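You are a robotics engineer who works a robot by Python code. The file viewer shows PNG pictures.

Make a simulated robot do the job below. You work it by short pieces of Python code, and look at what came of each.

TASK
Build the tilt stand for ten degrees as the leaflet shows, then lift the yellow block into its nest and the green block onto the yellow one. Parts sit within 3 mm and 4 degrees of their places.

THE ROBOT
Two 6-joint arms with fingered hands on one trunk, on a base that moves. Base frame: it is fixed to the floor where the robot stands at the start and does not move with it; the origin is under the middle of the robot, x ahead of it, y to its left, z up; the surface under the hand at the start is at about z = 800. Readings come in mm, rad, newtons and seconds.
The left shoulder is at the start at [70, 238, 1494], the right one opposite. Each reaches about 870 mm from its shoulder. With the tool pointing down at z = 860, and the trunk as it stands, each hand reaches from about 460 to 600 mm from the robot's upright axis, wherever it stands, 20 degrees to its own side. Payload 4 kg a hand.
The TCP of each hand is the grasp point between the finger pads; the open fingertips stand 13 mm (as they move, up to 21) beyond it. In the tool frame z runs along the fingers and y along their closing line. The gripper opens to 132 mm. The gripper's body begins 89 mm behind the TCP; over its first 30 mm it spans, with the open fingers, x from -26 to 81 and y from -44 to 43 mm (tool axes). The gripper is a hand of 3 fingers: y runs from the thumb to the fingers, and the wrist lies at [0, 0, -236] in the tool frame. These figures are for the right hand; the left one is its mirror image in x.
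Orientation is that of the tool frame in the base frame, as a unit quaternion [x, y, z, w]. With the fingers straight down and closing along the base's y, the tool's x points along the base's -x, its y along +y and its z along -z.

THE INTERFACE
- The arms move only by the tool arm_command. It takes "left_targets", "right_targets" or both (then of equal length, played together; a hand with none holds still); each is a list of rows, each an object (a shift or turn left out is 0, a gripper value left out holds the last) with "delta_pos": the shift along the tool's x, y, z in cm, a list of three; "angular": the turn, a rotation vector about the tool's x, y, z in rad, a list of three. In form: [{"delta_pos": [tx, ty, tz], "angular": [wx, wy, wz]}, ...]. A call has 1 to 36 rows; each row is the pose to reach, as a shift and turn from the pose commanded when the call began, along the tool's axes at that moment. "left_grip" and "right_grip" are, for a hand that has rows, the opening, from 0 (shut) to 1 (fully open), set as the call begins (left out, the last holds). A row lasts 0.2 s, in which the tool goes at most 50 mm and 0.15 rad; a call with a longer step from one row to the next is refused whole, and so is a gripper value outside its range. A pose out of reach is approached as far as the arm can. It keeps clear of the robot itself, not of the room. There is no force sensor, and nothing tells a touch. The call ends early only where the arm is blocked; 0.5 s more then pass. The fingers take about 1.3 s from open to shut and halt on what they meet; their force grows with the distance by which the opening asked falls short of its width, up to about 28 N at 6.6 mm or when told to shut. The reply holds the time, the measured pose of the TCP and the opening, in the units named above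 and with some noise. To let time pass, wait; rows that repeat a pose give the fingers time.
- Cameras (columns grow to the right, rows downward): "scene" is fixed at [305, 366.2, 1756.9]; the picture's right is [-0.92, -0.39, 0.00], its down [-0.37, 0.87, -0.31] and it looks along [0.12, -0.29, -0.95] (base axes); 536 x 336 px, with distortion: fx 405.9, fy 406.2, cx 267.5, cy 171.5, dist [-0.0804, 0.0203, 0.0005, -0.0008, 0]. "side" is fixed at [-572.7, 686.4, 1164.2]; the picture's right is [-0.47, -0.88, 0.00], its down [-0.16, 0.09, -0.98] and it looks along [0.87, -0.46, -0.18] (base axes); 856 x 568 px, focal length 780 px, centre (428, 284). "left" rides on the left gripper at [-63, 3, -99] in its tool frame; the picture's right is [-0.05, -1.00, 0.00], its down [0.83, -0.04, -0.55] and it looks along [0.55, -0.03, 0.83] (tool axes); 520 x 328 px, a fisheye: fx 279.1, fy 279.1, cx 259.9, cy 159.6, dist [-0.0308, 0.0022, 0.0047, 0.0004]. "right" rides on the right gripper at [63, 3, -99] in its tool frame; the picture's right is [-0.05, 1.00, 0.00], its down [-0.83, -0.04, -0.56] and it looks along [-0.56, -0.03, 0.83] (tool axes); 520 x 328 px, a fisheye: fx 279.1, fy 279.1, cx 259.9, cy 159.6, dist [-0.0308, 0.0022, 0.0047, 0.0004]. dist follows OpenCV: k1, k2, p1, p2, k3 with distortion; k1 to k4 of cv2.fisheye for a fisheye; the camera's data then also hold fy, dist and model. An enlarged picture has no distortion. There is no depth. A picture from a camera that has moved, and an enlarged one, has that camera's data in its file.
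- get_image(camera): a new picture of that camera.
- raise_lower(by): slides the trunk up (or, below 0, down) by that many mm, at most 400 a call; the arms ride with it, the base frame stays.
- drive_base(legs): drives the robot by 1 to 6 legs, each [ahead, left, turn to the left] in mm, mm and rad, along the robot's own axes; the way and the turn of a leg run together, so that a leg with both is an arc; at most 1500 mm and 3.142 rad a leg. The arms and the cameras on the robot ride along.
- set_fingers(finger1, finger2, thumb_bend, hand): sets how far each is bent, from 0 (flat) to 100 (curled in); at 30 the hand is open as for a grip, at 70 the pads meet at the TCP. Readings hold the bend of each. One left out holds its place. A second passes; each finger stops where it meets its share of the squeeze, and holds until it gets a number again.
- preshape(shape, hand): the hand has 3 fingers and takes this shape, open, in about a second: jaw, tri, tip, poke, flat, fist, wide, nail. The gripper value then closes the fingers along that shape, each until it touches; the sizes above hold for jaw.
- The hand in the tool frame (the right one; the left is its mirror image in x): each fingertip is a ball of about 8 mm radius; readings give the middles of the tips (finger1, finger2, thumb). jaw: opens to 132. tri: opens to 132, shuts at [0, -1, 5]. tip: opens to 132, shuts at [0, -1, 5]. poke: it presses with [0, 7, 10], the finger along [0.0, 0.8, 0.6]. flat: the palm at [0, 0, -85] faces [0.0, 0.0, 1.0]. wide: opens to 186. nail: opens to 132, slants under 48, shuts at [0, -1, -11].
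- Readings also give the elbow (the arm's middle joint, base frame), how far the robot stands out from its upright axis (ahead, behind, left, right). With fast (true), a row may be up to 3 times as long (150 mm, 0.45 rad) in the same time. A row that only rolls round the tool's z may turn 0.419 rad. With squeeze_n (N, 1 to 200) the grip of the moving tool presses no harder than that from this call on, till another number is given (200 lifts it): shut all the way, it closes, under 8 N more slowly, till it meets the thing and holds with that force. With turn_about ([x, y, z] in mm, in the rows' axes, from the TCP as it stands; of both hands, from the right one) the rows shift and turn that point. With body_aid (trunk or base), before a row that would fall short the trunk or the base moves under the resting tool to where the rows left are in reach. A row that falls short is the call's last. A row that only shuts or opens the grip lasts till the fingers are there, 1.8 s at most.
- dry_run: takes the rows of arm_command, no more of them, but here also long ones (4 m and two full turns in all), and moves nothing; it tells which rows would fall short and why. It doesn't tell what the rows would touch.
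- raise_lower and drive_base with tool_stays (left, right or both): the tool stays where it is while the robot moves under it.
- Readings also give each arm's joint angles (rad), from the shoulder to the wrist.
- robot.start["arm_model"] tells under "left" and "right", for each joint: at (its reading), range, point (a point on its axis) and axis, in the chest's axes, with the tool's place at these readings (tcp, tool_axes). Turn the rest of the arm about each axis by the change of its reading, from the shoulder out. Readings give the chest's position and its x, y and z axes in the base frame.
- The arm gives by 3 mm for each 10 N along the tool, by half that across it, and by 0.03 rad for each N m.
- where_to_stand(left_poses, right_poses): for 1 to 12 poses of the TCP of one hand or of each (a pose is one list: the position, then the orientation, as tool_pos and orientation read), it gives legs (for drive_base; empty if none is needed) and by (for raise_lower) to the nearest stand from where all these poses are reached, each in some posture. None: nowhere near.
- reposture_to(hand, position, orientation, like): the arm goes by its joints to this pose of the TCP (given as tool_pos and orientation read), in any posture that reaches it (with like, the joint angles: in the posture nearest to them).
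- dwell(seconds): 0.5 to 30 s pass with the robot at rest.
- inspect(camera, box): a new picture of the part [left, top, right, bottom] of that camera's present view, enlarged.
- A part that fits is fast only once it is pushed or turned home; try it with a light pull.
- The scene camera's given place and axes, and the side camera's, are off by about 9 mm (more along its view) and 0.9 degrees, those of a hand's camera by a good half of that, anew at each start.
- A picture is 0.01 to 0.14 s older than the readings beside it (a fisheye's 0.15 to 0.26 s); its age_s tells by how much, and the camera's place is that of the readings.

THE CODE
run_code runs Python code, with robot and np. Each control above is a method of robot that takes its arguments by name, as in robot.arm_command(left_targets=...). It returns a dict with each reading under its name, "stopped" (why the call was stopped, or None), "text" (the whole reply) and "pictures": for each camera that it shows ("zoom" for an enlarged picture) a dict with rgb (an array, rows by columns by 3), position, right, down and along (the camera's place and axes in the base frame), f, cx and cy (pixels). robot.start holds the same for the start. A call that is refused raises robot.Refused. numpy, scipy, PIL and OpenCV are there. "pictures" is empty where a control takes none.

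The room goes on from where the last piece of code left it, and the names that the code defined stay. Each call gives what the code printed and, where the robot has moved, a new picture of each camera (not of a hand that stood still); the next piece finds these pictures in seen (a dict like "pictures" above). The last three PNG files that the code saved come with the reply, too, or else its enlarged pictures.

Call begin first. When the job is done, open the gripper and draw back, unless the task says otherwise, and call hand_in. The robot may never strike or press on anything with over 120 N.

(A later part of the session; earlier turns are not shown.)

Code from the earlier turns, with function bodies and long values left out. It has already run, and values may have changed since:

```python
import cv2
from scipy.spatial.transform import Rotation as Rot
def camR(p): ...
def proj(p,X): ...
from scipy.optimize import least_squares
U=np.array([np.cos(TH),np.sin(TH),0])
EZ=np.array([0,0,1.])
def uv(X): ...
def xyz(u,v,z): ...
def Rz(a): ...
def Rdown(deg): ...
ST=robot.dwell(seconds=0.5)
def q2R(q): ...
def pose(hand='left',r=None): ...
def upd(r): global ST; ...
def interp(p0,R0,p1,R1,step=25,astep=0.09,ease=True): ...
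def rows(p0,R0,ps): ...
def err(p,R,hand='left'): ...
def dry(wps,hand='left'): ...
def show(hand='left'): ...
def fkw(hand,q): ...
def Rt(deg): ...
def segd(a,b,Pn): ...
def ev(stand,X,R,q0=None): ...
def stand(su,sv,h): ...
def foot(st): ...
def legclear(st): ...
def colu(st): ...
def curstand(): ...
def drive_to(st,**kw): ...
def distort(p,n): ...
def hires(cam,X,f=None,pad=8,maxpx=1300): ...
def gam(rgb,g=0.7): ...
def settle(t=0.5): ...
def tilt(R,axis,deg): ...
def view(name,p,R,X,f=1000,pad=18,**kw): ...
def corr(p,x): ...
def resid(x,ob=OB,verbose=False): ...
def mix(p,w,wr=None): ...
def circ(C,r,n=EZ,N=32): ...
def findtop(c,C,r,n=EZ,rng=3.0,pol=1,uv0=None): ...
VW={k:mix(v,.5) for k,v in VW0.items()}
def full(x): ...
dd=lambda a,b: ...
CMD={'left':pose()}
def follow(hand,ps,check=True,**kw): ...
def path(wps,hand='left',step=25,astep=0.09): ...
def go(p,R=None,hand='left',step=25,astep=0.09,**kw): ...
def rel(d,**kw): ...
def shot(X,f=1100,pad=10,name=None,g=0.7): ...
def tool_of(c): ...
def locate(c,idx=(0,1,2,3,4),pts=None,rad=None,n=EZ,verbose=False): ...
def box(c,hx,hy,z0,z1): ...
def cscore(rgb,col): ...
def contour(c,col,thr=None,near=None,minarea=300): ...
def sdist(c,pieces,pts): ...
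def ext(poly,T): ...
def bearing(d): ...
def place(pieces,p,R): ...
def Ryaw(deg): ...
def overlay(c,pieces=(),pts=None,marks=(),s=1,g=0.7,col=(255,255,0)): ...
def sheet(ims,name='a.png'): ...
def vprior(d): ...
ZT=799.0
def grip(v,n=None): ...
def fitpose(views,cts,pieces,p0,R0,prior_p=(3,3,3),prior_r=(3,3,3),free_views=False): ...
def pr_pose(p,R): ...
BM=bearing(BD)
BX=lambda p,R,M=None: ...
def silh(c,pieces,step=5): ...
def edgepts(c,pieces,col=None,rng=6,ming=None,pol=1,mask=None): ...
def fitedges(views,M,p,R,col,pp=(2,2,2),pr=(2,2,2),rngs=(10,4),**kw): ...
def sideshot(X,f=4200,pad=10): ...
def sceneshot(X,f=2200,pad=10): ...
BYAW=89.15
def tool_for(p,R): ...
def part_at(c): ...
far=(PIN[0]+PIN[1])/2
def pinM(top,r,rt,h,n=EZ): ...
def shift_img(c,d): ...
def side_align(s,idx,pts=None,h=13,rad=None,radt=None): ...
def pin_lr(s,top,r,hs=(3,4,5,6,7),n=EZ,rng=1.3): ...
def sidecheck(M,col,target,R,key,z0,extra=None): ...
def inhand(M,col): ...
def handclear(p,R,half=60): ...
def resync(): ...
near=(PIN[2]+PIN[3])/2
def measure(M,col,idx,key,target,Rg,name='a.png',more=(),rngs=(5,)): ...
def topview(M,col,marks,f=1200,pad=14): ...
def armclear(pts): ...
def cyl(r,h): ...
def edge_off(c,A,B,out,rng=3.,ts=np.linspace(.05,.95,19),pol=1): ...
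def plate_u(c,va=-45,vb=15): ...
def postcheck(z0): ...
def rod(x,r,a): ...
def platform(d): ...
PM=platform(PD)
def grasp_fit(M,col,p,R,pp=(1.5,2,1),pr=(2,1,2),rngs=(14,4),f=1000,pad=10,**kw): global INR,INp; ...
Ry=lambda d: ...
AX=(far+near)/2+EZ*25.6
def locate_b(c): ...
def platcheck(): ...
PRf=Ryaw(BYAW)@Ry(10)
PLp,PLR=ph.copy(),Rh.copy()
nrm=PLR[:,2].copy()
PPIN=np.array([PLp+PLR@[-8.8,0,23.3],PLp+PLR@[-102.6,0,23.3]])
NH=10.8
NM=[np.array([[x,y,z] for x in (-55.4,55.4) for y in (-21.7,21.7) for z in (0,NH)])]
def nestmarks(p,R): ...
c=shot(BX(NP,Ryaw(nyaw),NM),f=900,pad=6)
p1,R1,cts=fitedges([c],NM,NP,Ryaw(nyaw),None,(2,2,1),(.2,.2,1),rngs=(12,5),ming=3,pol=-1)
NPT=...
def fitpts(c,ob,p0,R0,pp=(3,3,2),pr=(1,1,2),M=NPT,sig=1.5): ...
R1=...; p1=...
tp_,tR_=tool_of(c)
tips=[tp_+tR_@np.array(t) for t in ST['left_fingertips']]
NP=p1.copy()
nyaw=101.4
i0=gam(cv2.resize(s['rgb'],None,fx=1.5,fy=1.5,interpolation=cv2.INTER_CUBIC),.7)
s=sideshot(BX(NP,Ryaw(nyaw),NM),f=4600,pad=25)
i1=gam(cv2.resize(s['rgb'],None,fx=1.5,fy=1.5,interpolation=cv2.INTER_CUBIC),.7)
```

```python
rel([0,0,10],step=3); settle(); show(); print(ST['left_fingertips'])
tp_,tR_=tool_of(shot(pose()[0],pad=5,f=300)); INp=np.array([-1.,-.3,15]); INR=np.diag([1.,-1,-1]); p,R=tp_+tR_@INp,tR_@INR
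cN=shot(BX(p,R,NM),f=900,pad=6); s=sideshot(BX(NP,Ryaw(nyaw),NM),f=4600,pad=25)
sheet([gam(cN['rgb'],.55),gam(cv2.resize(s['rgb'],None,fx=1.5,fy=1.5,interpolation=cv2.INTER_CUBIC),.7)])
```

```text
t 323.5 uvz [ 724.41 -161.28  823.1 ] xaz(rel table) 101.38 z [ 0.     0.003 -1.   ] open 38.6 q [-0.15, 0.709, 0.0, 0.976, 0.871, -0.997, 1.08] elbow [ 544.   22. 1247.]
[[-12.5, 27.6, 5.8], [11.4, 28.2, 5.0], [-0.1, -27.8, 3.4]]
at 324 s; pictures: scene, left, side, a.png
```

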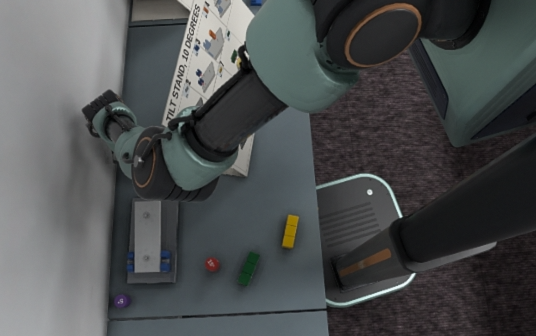

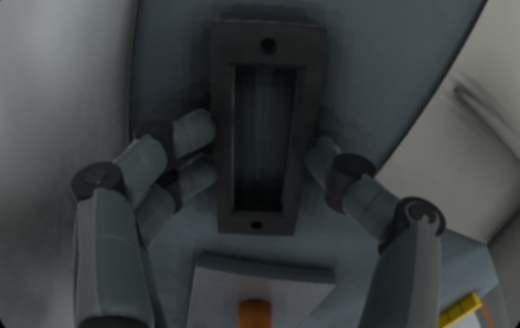

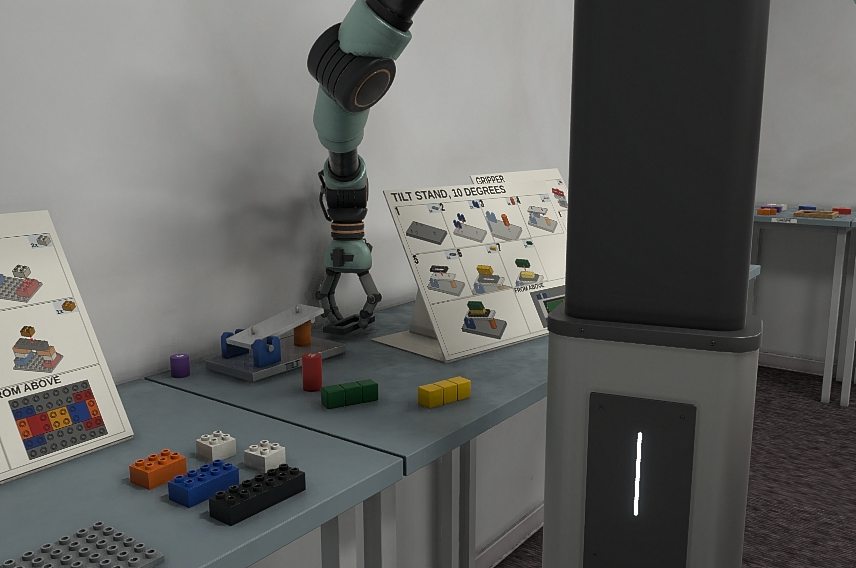

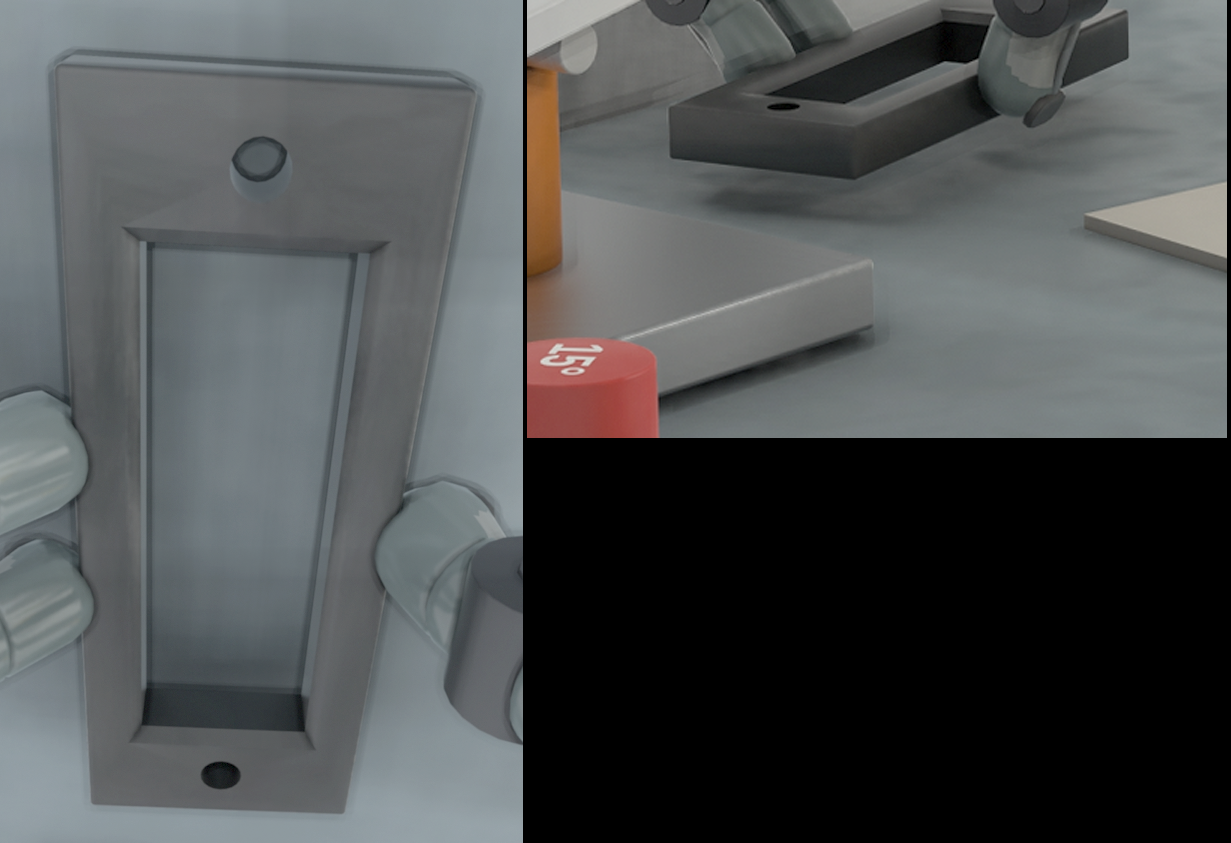

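```python
p1,R1=fitpts(cN,{'h-':(260,167),'h+':(221,775),'c--':(122,227),'c-+':(391,241),'c++':(316,749),'c+-':(129,743),'o++':(344,813),'o+-':(91,803),'o--':(55,66),'o-+':(475,92)},p,R,pr=(1.5,.7,1))
tp_,tR_=tool_of(cN); INp,INR=tR_.T@(p1-tp_),tR_.T@R1; print('in tool',INp,np.degrees(Rot.from_matrix(INR@np.diag([1,-1,-1])).as_rotvec()))
rel(xyz(-6,0,40),step=8); go(xyz(715,-150,905),Rt(90),step=12,astep=.05); go(xyz(712,-120,915),step=10); show()
stC=stand(96,-40,-45); print(legclear(stC)); q,e,m,_,pts=ev(stC,*CMD['left'],q0=[-.2,.7,0,1.2,.9,-.9,1.]); print(q,armclear(pts))
drive_to(stC,tool_stays='left'); resync(); show()
NT=PLp+PLR@[-55.7,0,12.2]; print(uv(NT))
print(dry([tool_for(NT+nrm*50,PLR),tool_for(NT,PLR)]))
```

```text
shift [ 0.25 -0.51 -0.64] [ 0.34  0.2  -0.08] px [ 0.8  0.5 -0.4 -0.2  0.8  0.3 -2.2  0.7 -1.3 -0.9  0.9 -1.9  0.3  1.   0.3  1.9 -0.5 -0.1  1.1 -1.1]
in tool [-0.75  0.21 15.64] [ 0.34 -0.2   0.08]
t 329.2 uvz [ 712.26 -122.09  914.6 ] xaz(rel table) 90.24 z [ 0.002  0.004 -1.   ] open 38.6 q [-0.646, 1.101, 0.0, 1.482, 1.161, -0.887, 1.236] elbow [ 605.   91. 1362.]
88.3488091290289
[ 0.27  0.31  0.    1.2   0.3  -1.49  0.67] 119.80254316398943
[[14.900076966131062, -4.545346225230379, 0.0], [0.0, 0.0, 0.5463874421210774]] [101.5, 3.6, -0.343]
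t 335.2 uvz [ 710.08 -127.26  914.1 ] xaz(rel table) 89.48 z [ 0.002  0.004 -1.   ] open 38.6 q [0.281, 0.304, 0.0, 1.183, 0.29, -1.478, 0.672] elbow [ 461.   64. 1209.]
[690.15  46.87 861.86]
every row is in reach
left fingertips at the last pose, as now bent (base frame): [[629.0, 348.0, 874.0], [619.0, 370.0, 870.0], [573.0, 335.0, 873.0]]
at 335 s; pictures: scene, right, left, side
```

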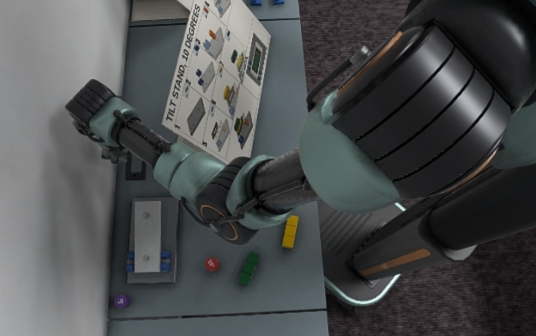

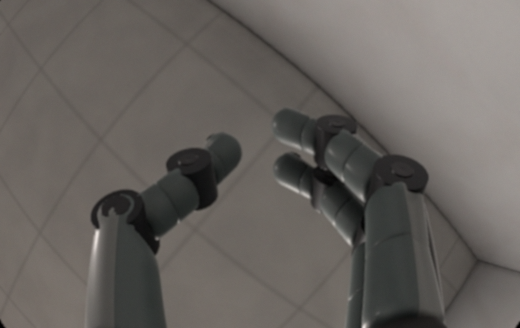

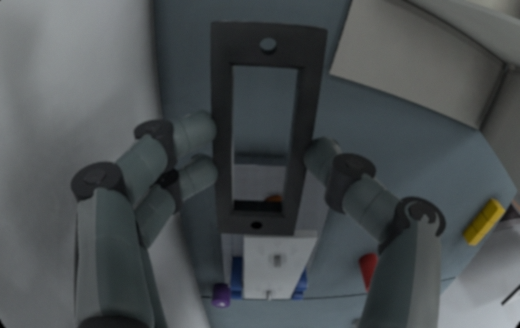

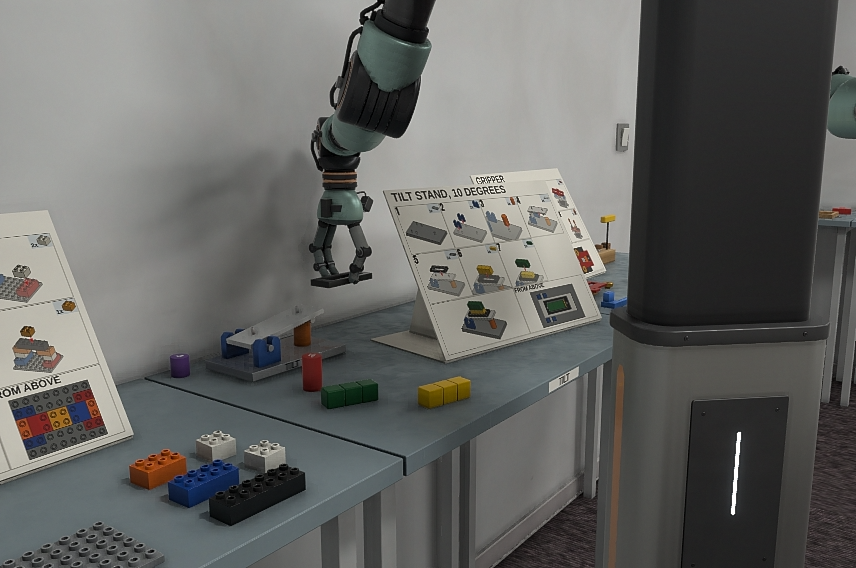

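```python
go(xyz(692,45,928),Rt(89.4),step=15); go(*tool_for(NT+nrm*40,PLR),step=8,astep=.04); go(*tool_for(NT+nrm*17,PLR),step=5); settle(); show()
def rect(p,R,x0,x1,w,z): return np.array([[x0,-w,z],[x1,-w,z],[x1,w,z],[x0,w,z]])@R.T+p
PTOP=rect(PLp,PLR,-134.4,21.5,28.28,12.2)
def locate_p(c,rngs=(10,4)):
    "place the hand camera against the platform's outline and the bearings"
    pp=place(PM[:1],PLp,PLR); bb=place(BM,far,Ryaw(BYAW))+place(BM,near,Ryaw(BYAW)); d=np.zeros(6)
    for rng in rngs:
        E=edgepts(corr(c,d),pp,None,rng,ming=6)
        r=least_squares(lambda d:np.r_[sdist(corr(c,d),pp,E)/3,d[:3]/1.,d[3:]/np.radians(.1)],d,loss='cauchy',f_scale=.5,x_scale=[1,1,1,.01,.01,.01]); d=r.x
    print('  locate_p shift',uv(camR(c)@d[:3]),'n',len(E),'med',np.median(np.abs(r.fun))*3); return corr(c,d),E
def nestcheck(name='a.png'):
    c=shot(np.r_[PTOP,BX(*part_at(shot(pose()[0],pad=5,f=300)),NM)],f=900,pad=4); c,E=locate_p(c); p,R=part_at(c)
    print('nest off (platform axes)',PLR.T@(p-NT),np.degrees(Rot.from_matrix(PLR.T@R).as_rotvec()))
    s=sideshot(np.r_[BX(p,R,NM),BX(NT,PLR,NM)],f=4680,pad=6); s=shift_img(s,[0,-4.6])
    pm=[circ(q,1.9,nrm) for q in PPIN]+[circ(q-nrm*11.1,2.85,nrm) for q in PPIN]
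    sheet([overlay(c,(),None,nestmarks(p,R)+[PTOP]+pm[:2],g=.65),overlay(s,place(NM,p,R),None,pm[2:],s=2.2,g=.8)],name); return c,s,p,R
c,s,p,R=nestcheck()
```

```text
t 343.2 uvz [690.49  54.53 893.1 ] xaz(rel table) 89.31 z [ 0.002 -0.174 -0.985] open 38.7 q [-0.255, 0.768, 0.0, 1.395, 0.96, -1.084, 0.59] elbow [ 451.  251. 1265.]
  locate_p shift [-0.57  0.39  0.04] n 161 med 0.2205425586713048
nest off (platform axes) [ 0.43  0.14 16.48] [ 0.09  0.53 -0.31]
at 343 s; pictures: scene, left, side, a.png
```

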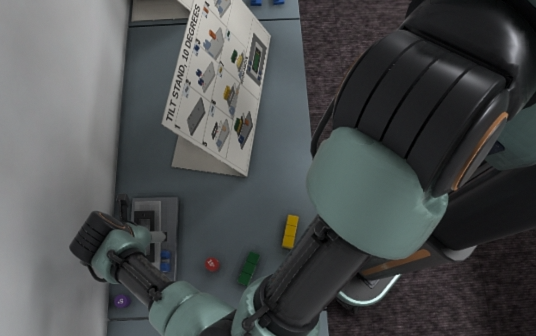

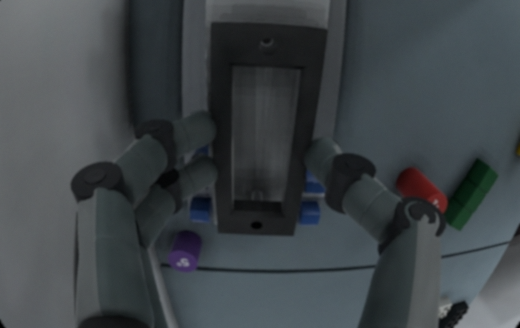

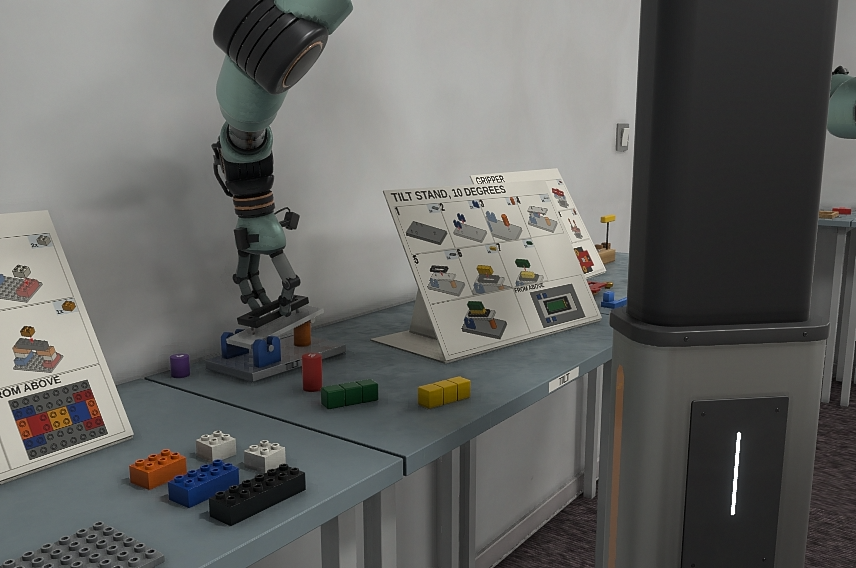

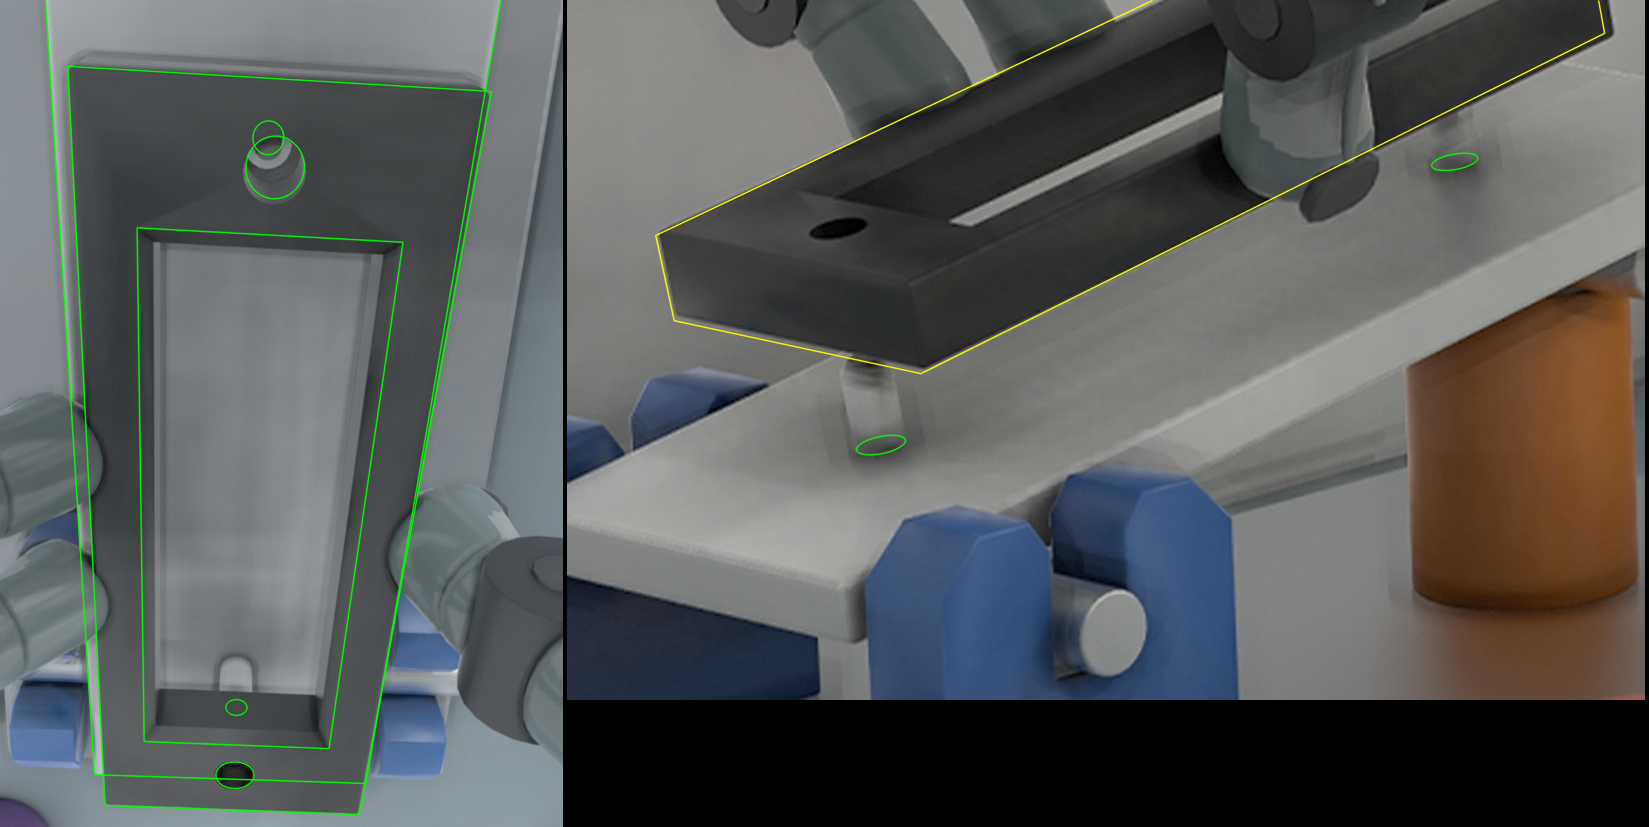

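```python
def nudge(d,rv=(0,0,0),step=2):
    "shift and turn the held part, in the platform's axes"
    p,R=CMD['left']; pp=p+R@INp; Q=Rot.from_rotvec(PLR@np.radians(rv)).as_matrix(); R2=Q@R
    go(pp+PLR@np.array(d,float)-R2@INp,R2,step=step)
nudge([0.8,-0.1,-4],[0,-.35,.3]); settle(); show()
def holecheck():
    c=shot(np.r_[PTOP,BX(*part_at(shot(pose()[0],pad=5,f=300)),NM)],f=700,pad=4); c,E=locate_p(c); p,R=part_at(c)
    print('nest off (platform axes)',PLR.T@(p-NT),np.degrees(Rot.from_matrix(PLR.T@R).as_rotvec()))
    h=shot(circ(p+R@[-46.9,0,NH],7,nrm),f=1650,pad=1); ph_,Rh_=part_at(h)
    i0=overlay(h,(),None,[circ(ph_+Rh_@[-46.9,0,NH],3.15,Rh_[:,2]),circ(ph_+Rh_@[-46.9,0,0],1.9,Rh_[:,2])],s=2.2,g=.6)
    s=sideshot(np.r_[BX(p,R,NM),BX(NT,PLR,NM)],f=4680,pad=9); s=shift_img(s,[-1.3,-4.6])
    i1=overlay(s,place(NM,NT+nrm*((p-NT)@nrm),PLR),None,s=2,g=.8); return [i0,i1]
sheet(holecheck())
```

```text
t 345.1 uvz [689.88  52.38 890.  ] xaz(rel table) 89.98 z [ 0.004 -0.164 -0.986] open 38.7 q [-0.243, 0.754, 0.0, 1.381, 0.941, -1.093, 0.595] elbow [ 450.  249. 1258.]
  locate_p shift [ 0.07 -0.38  0.46] n 202 med 0.032375588139785805
nest off (platform axes) [ 0.14 -0.56 13.35] [ 0.01 -0.44  0.31]
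at 345 s; pictures: scene, left, side, a.png
```

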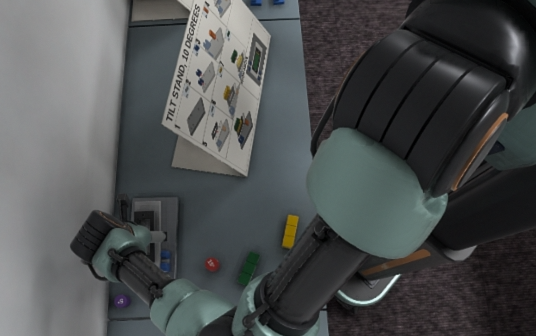

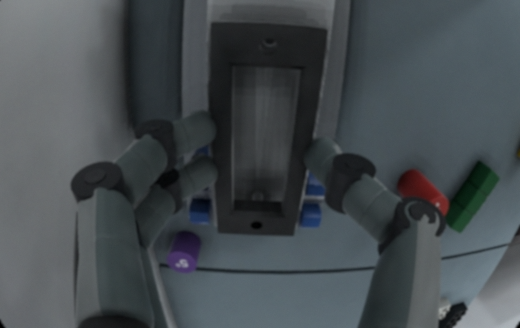

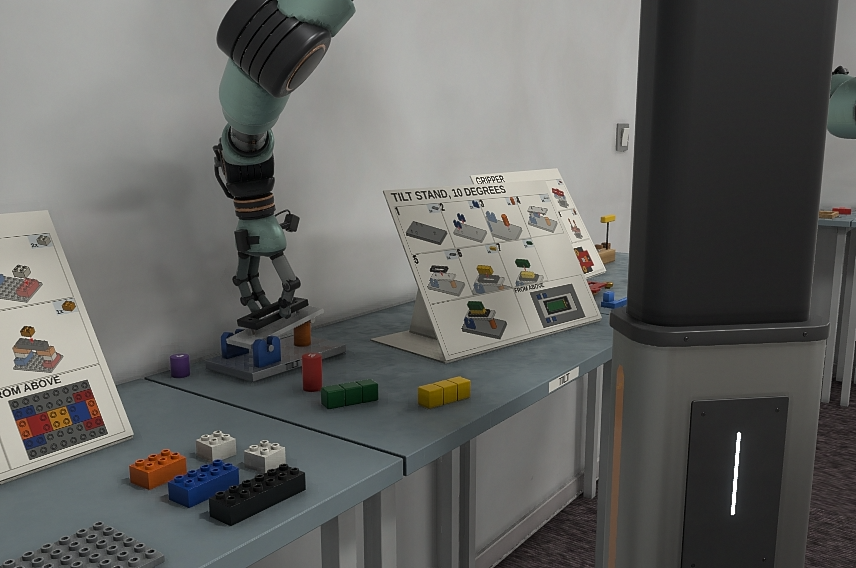

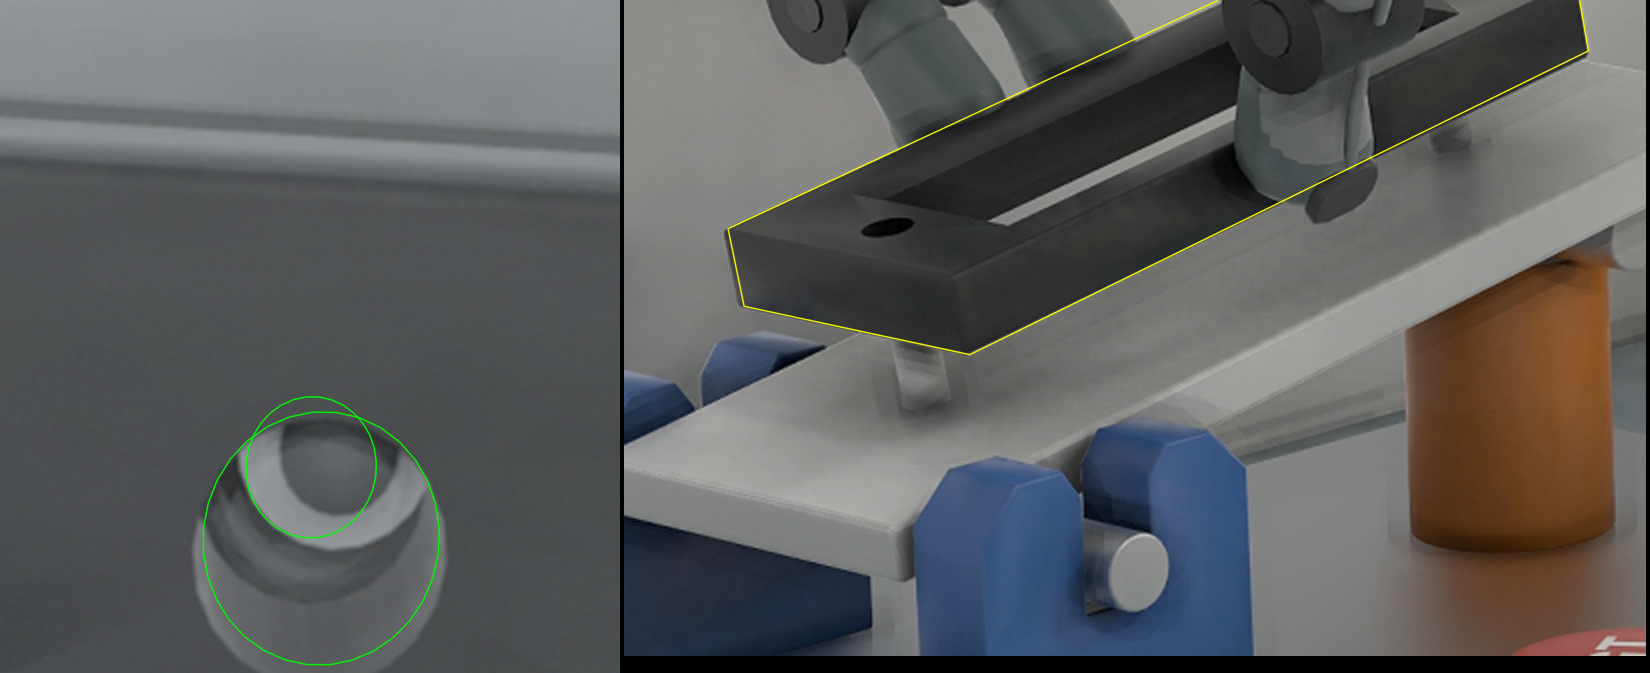

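```python
nudge([-0.1,0.55,-1],[0,.2,-.15]); nudge([0,0,-4.5],step=1.5); settle(); show(); sheet(holecheck())
```

```text
t 347.7 uvz [690.69  51.76 885.7 ] xaz(rel table) 89.88 z [ 0.004 -0.164 -0.986] open 38.7 q [-0.236, 0.74, 0.0, 1.365, 0.932, -1.086, 0.583] elbow [ 446.  248. 1254.]
  locate_p shift [-0.65 -0.47  0.25] n 204 med 0.21156271166924512
nest off (platform axes) [0.26 0.33 8.39] [ 0.09 -0.38  0.21]
at 348 s; pictures: scene, left, side, a.png
```

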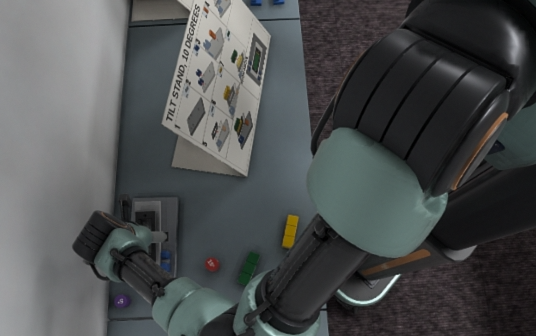

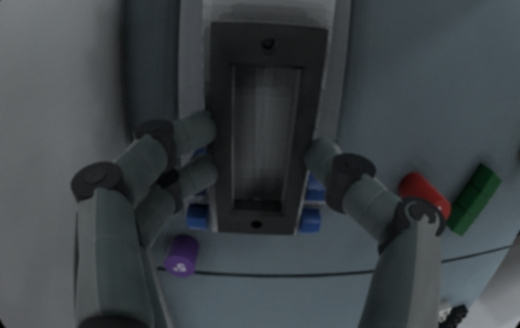

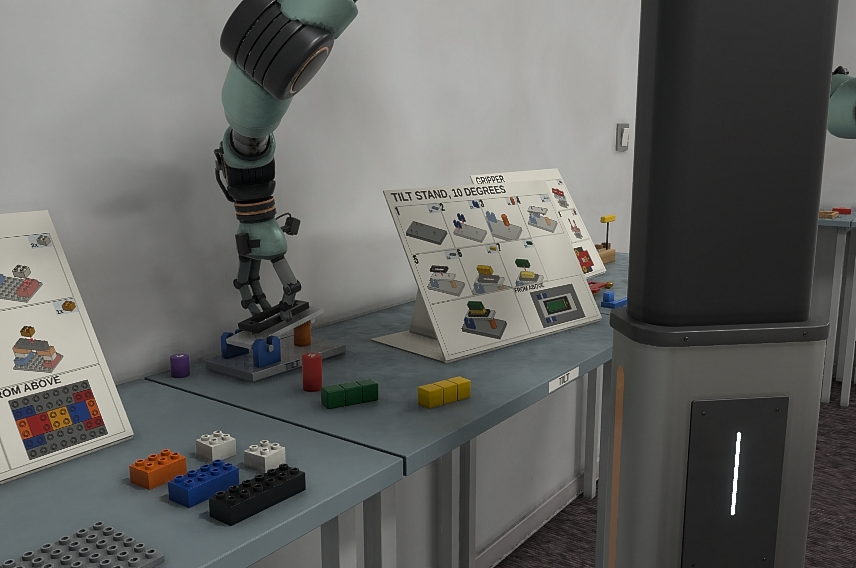

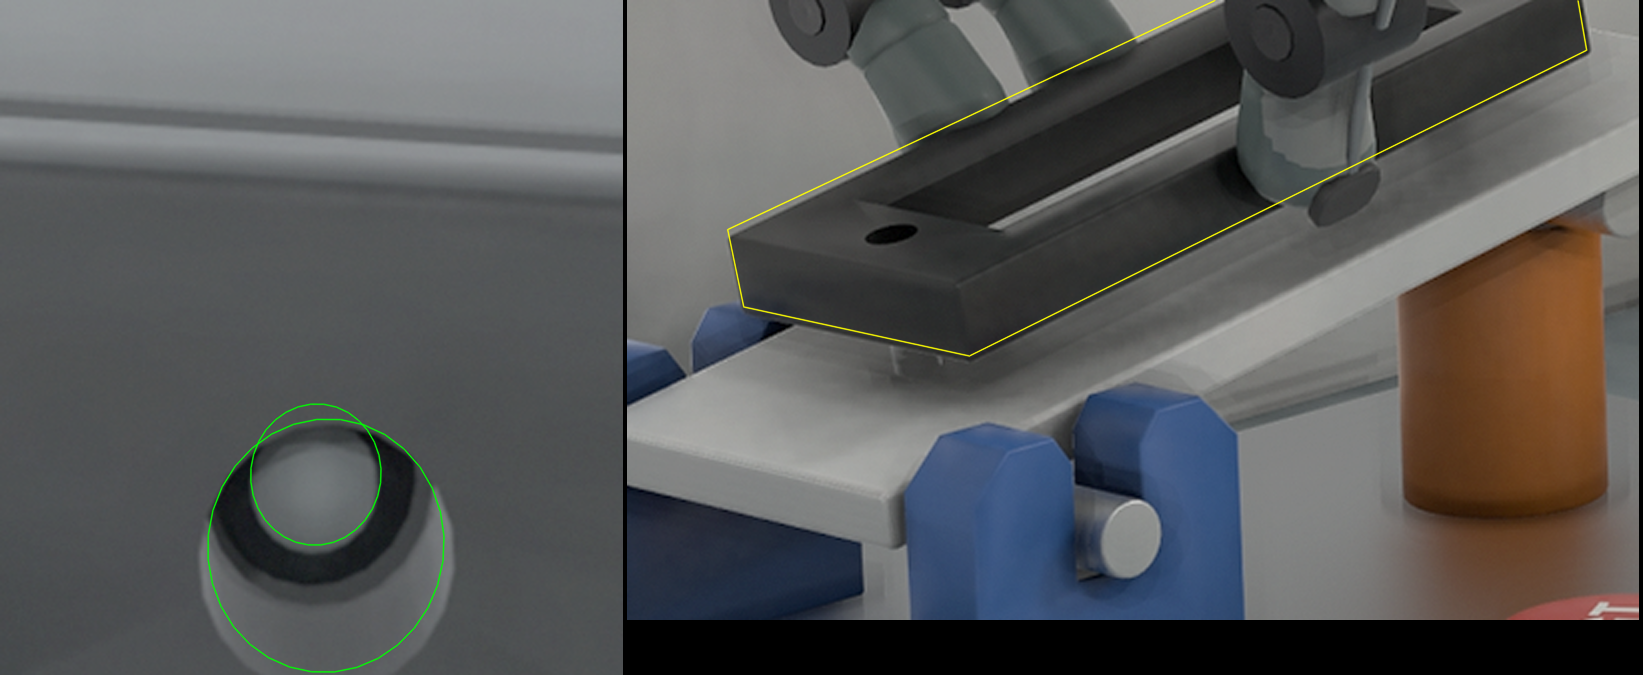

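```python
nudge([0,0,-5],step=1.5); nudge([0,0,-4.2],step=1.2); settle(); show(); sheet(holecheck())
```

```text
t 351.2 uvz [690.52  50.73 876.1 ] xaz(rel table) 89.88 z [ 0.006 -0.163 -0.987] open 38.6 q [-0.216, 0.716, 0.0, 1.333, 0.913, -1.08, 0.562] elbow [ 447.  238. 1254.]
  locate_p shift [-0.93 -0.8   1.85] n 248 med 0.18090332586642371
nest off (platform axes) [-0.31  0.16  0.53] [-0.13 -0.38  0.41]
at 351 s; pictures: scene, left, side, a.png
```

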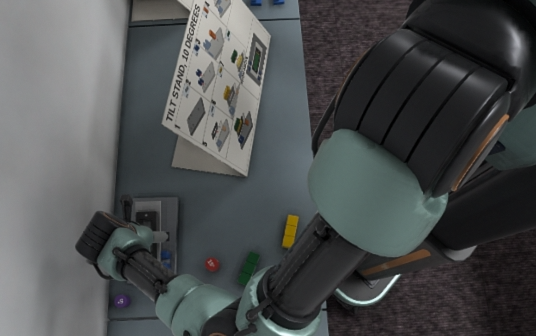

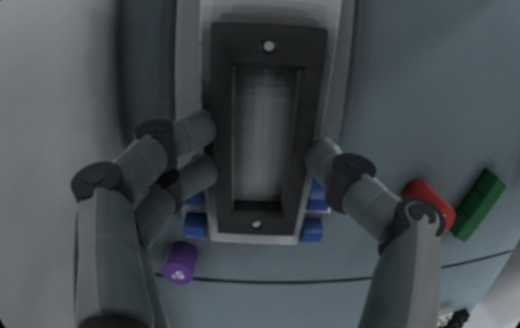

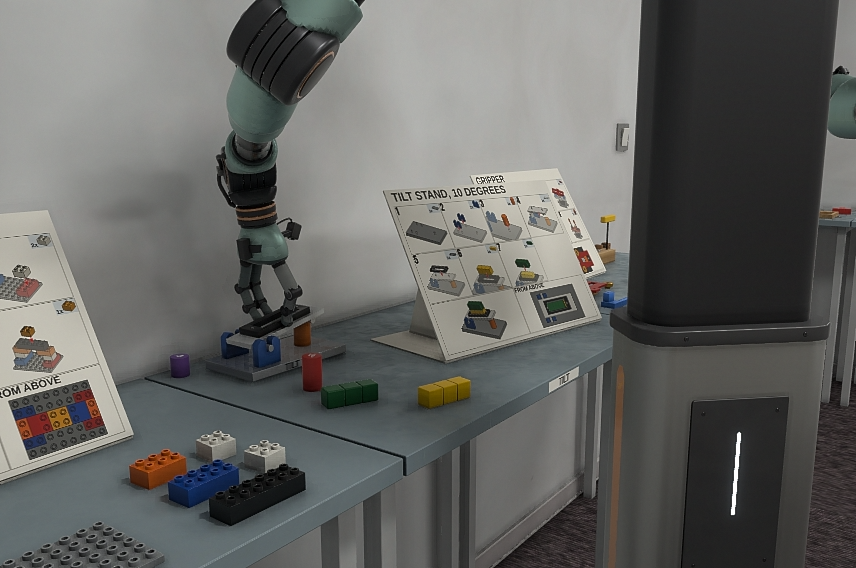

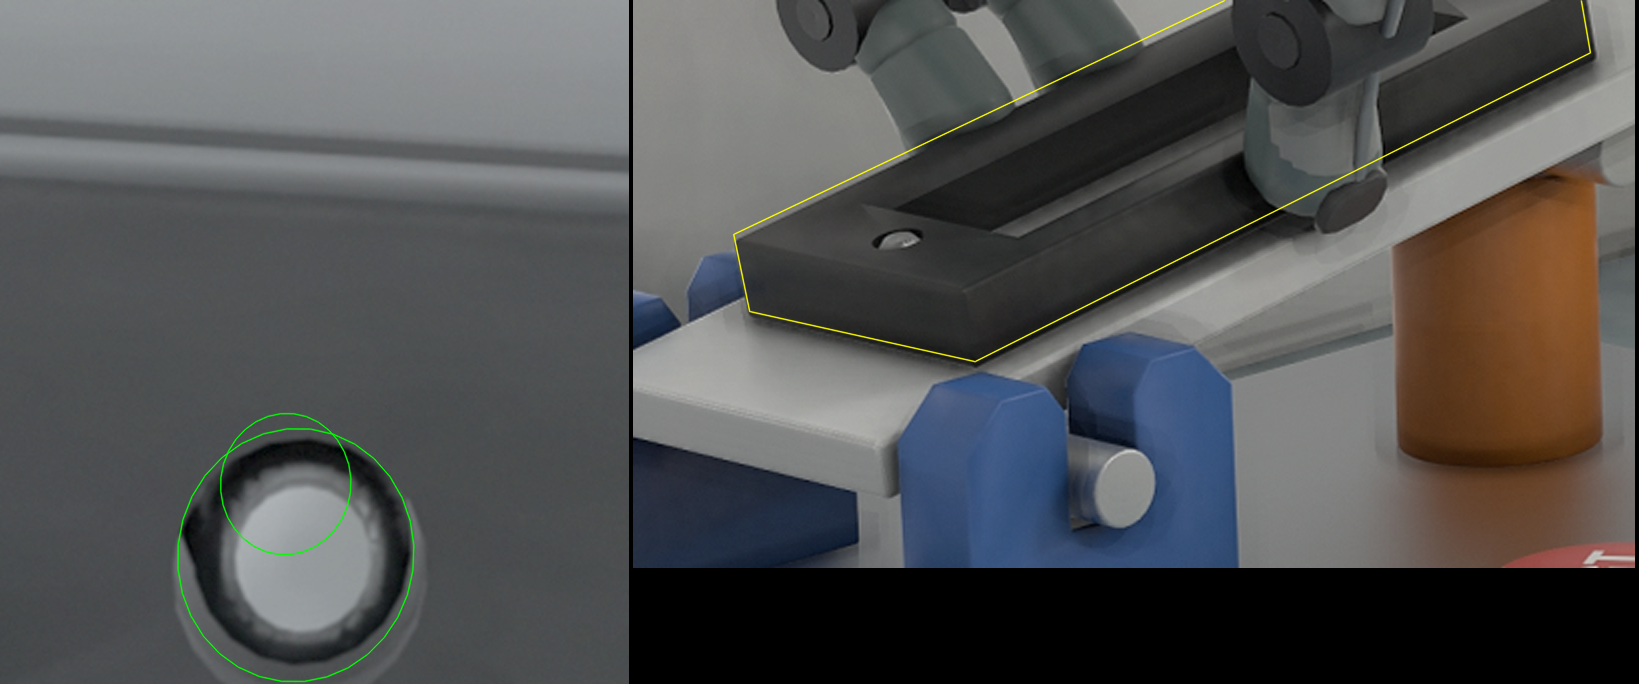

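```python
nudge([0,0,-0.8],step=1); grip(56/132); settle(); rel(nrm*40,step=8)
go(xyz(688,30,945),tilt(Rt(89.15),U,-8),left_grip=0.7); settle(); show()
c=shot(np.r_[PTOP,BX(far,Ryaw(BYAW)),BX(near,Ryaw(BYAW))],f=1100,pad=4); c2,E=locate_b(c)
ph,Rh,cts=fitedges([c2],PM[:1],AX,PRf,None,(1,2,1),(.3,.5,1),rngs=(10,4),ming=6); print('axle off',uv(ph-AX)); pr_pose(ph,Rh)
c3,E=locate_p(c); VW['nesttop']=c3
s=sideshot(np.r_[BX(NT,PLR,NM),BX(AX,PRf,PM)],f=4680,pad=8); VW['nestside']=s
sheet([overlay(c3,(),None,nestmarks(NT,PLR),g=.7),gam(cv2.resize(s['rgb'],None,fx=1.5,fy=1.5,interpolation=cv2.INTER_CUBIC),.8)])
```

```text
opening 55.2 [[-12.0, 35.9, 5.4], [11.8, 36.6, 5.1], [-0.2, -36.7, 3.8]]
t 356.8 uvz [688.16  32.19 946.  ] xaz(rel table) 89.12 z [ 0.001 -0.142 -0.99 ] open 89.7 q [-0.276, 0.85, 0.0, 1.581, 0.953, -1.201, 0.757] elbow [ 466.  266. 1280.]
  locate_b shift [-0.26 -1.01 -0.26] n 142 med 0.2452916897912161
  fit shift [ 0.52  0.87 -0.24] deg [-0.03  0.04  0.1 ] median px 0.0924205792568884
  fit shift [ 0.52  0.87 -0.21] deg [-0.02  0.02  0.09] median px 0.016431472059359464
axle off [-0.86  0.49 -0.3 ]
  uvz [690.4   99.62 840.  ] yaw 89.25 up [0.12 9.97]
  locate_p shift [ 0.12 -0.68  0.  ] n 424 med 0.006704192389705099
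at 357 s; pictures: scene, left, side, a.png
```

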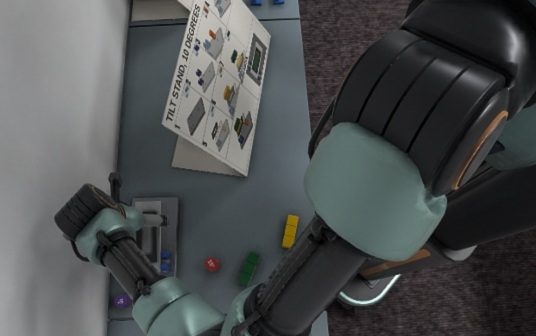

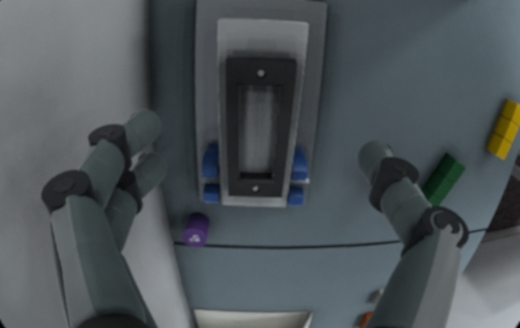

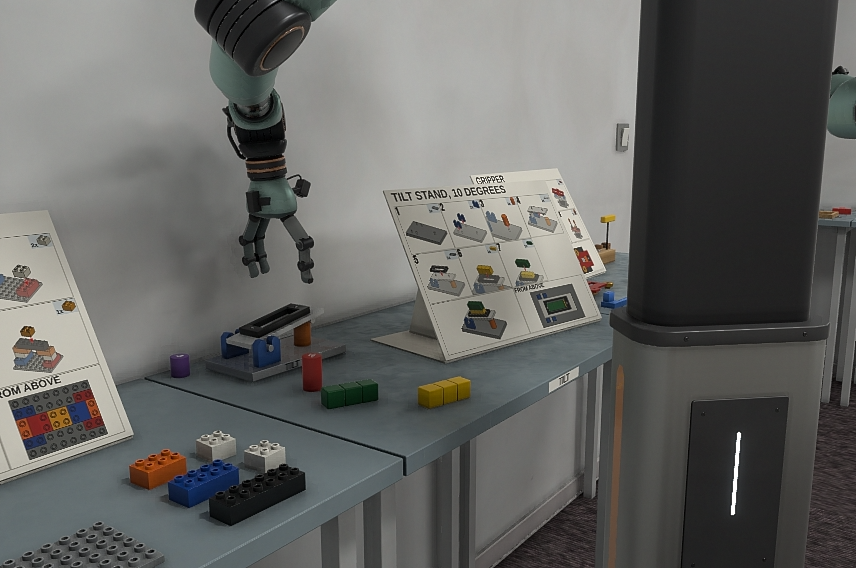

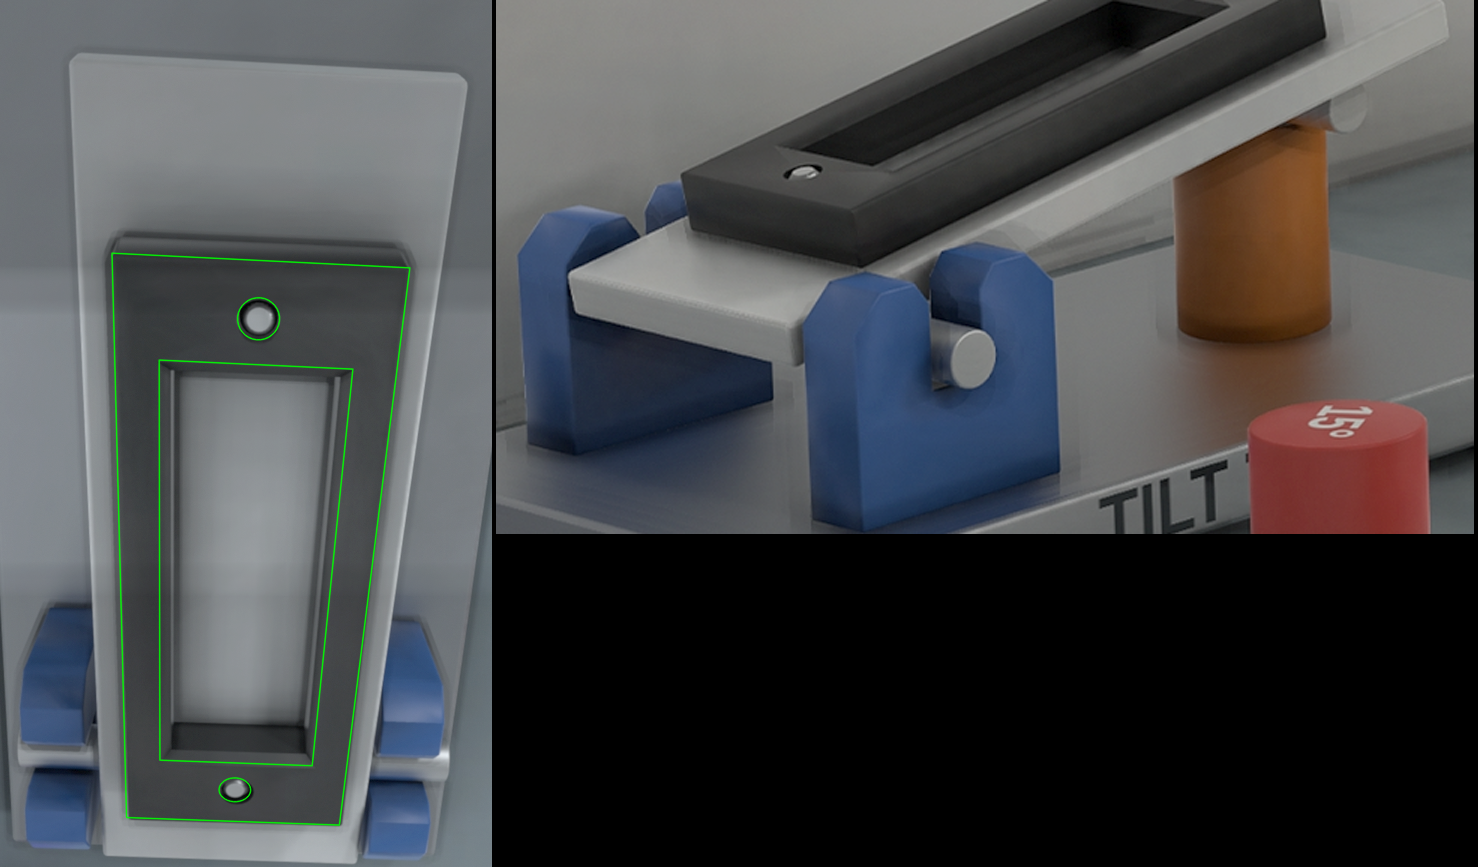

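```python
PLp,PLR=(PLp+ph)/2,Rot.from_matrix([PLR,Rh]).mean().as_matrix(); nrm=PLR[:,2].copy(); NT=PLp+PLR@[-55.7,0,12.2]; PTOP=rect(PLp,PLR,-134.4,21.5,28.28,12.2)
def rbox(L,Wd,H,r=1.6):
    d=np.array([[a,b,c] for a in (-1,0,1) for b in (-1,0,1) for c in (-1,0,1) if (a,b,c)!=(0,0,0)],float); d/=np.linalg.norm(d,axis=1)[:,None]
    return [np.concatenate([np.array([sx*(L/2-r),sy*(Wd/2-r),H/2+sz*(H/2-r)])+r*d[(d*[sx,sy,sz]>=0).all(1)] for sx in (-1,1) for sy in (-1,1) for sz in (-1,1)])]
YM=rbox(73.5,24.3,24.3); yp=xyz(367.6,40.9,ZT); yyaw=75.7
print(dry([(xyz(560,60,930),Rt(90)),(yp+xyz(25,10,100),Rt(150)),(yp+EZ*80,Rt(yyaw)),(yp+EZ*24,None)]))
go(xyz(560,60,930),Rt(100),left_grip=0.8); go(yp+xyz(25,10,100),Rt(150)); settle(); show(); ya=shot(BX(yp,Ryaw(yyaw),YM),f=1000)
go(yp+EZ*80,Rt(yyaw),left_grip=44/132); settle(); show(); yb=shot(BX(yp,Ryaw(yyaw),YM),f=1000)
def fitblock(vs,col,p,yaw):
    x=np.r_[uv(p),yaw,73.5,24.3,24.3,np.zeros(6*len(vs))]
    for rng in (16,5):
        pcs=place(rbox(*x[4:7]),xyz(*x[:3]),Ryaw(x[3])); cts=[edgepts(corr(c,x[7+6*j:13+6*j]),pcs,col,rng,ming=5) for j,c in enumerate(vs)]
        def f(x):
            pcs=place(rbox(*x[4:7]),xyz(*x[:3]),Ryaw(x[3])); o=[[(x[2]-ZT)/.3,(x[5]-x[6])/.2]]
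            for j,(c,p) in enumerate(zip(vs,cts)): d=x[7+6*j:13+6*j]; o+=[sdist(corr(c,d),pcs,p)/3,vprior(d)]
            return np.concatenate(o)
        r=least_squares(f,x,loss='soft_l1',x_scale='jac'); x=r.x
    print(x[:7],np.median(np.abs(r.fun))*3); M=rbox(*x[4:7]); p=xyz(*x[:3])
    return M,p,x[3],[overlay(corr(c,x[7+6*j:13+6*j]),place(M,p,Ryaw(x[3])),cts[j]) for j,c in enumerate(vs)]
YM,yp,yyaw,ims=fitblock([ya,yb],'yellow',yp,yyaw); sheet(ims)
```

```text
every row is in reach
left fingertips at the last pose, as now bent (base frame): [[369.0, 196.0, 817.0], [364.0, 220.0, 817.0], [260.0, 186.0, 818.0]]
t 363.4 uvz [394.59  50.54 899.9 ] xaz(rel table) 149.87 z [-0.003  0.004 -1.   ] open 103.6 q [-0.838, 0.218, 0.0, 2.1, 0.154, -1.257, 1.957] elbow [ 212.  277. 1263.]
t 367.9 uvz [369.01  41.21 878.3 ] xaz(rel table) 75.61 z [-0.003  0.001 -1.   ] open 44.5 q [-0.838, 0.08, 0.0, 2.035, 0.059, -1.197, 0.583] elbow [ 179.  251. 1257.]
[368.43  41.46 799.06  75.34  74.31  24.72  24.74] 0.2331266929016351
at 368 s; pictures: scene, left, side, a.png
```

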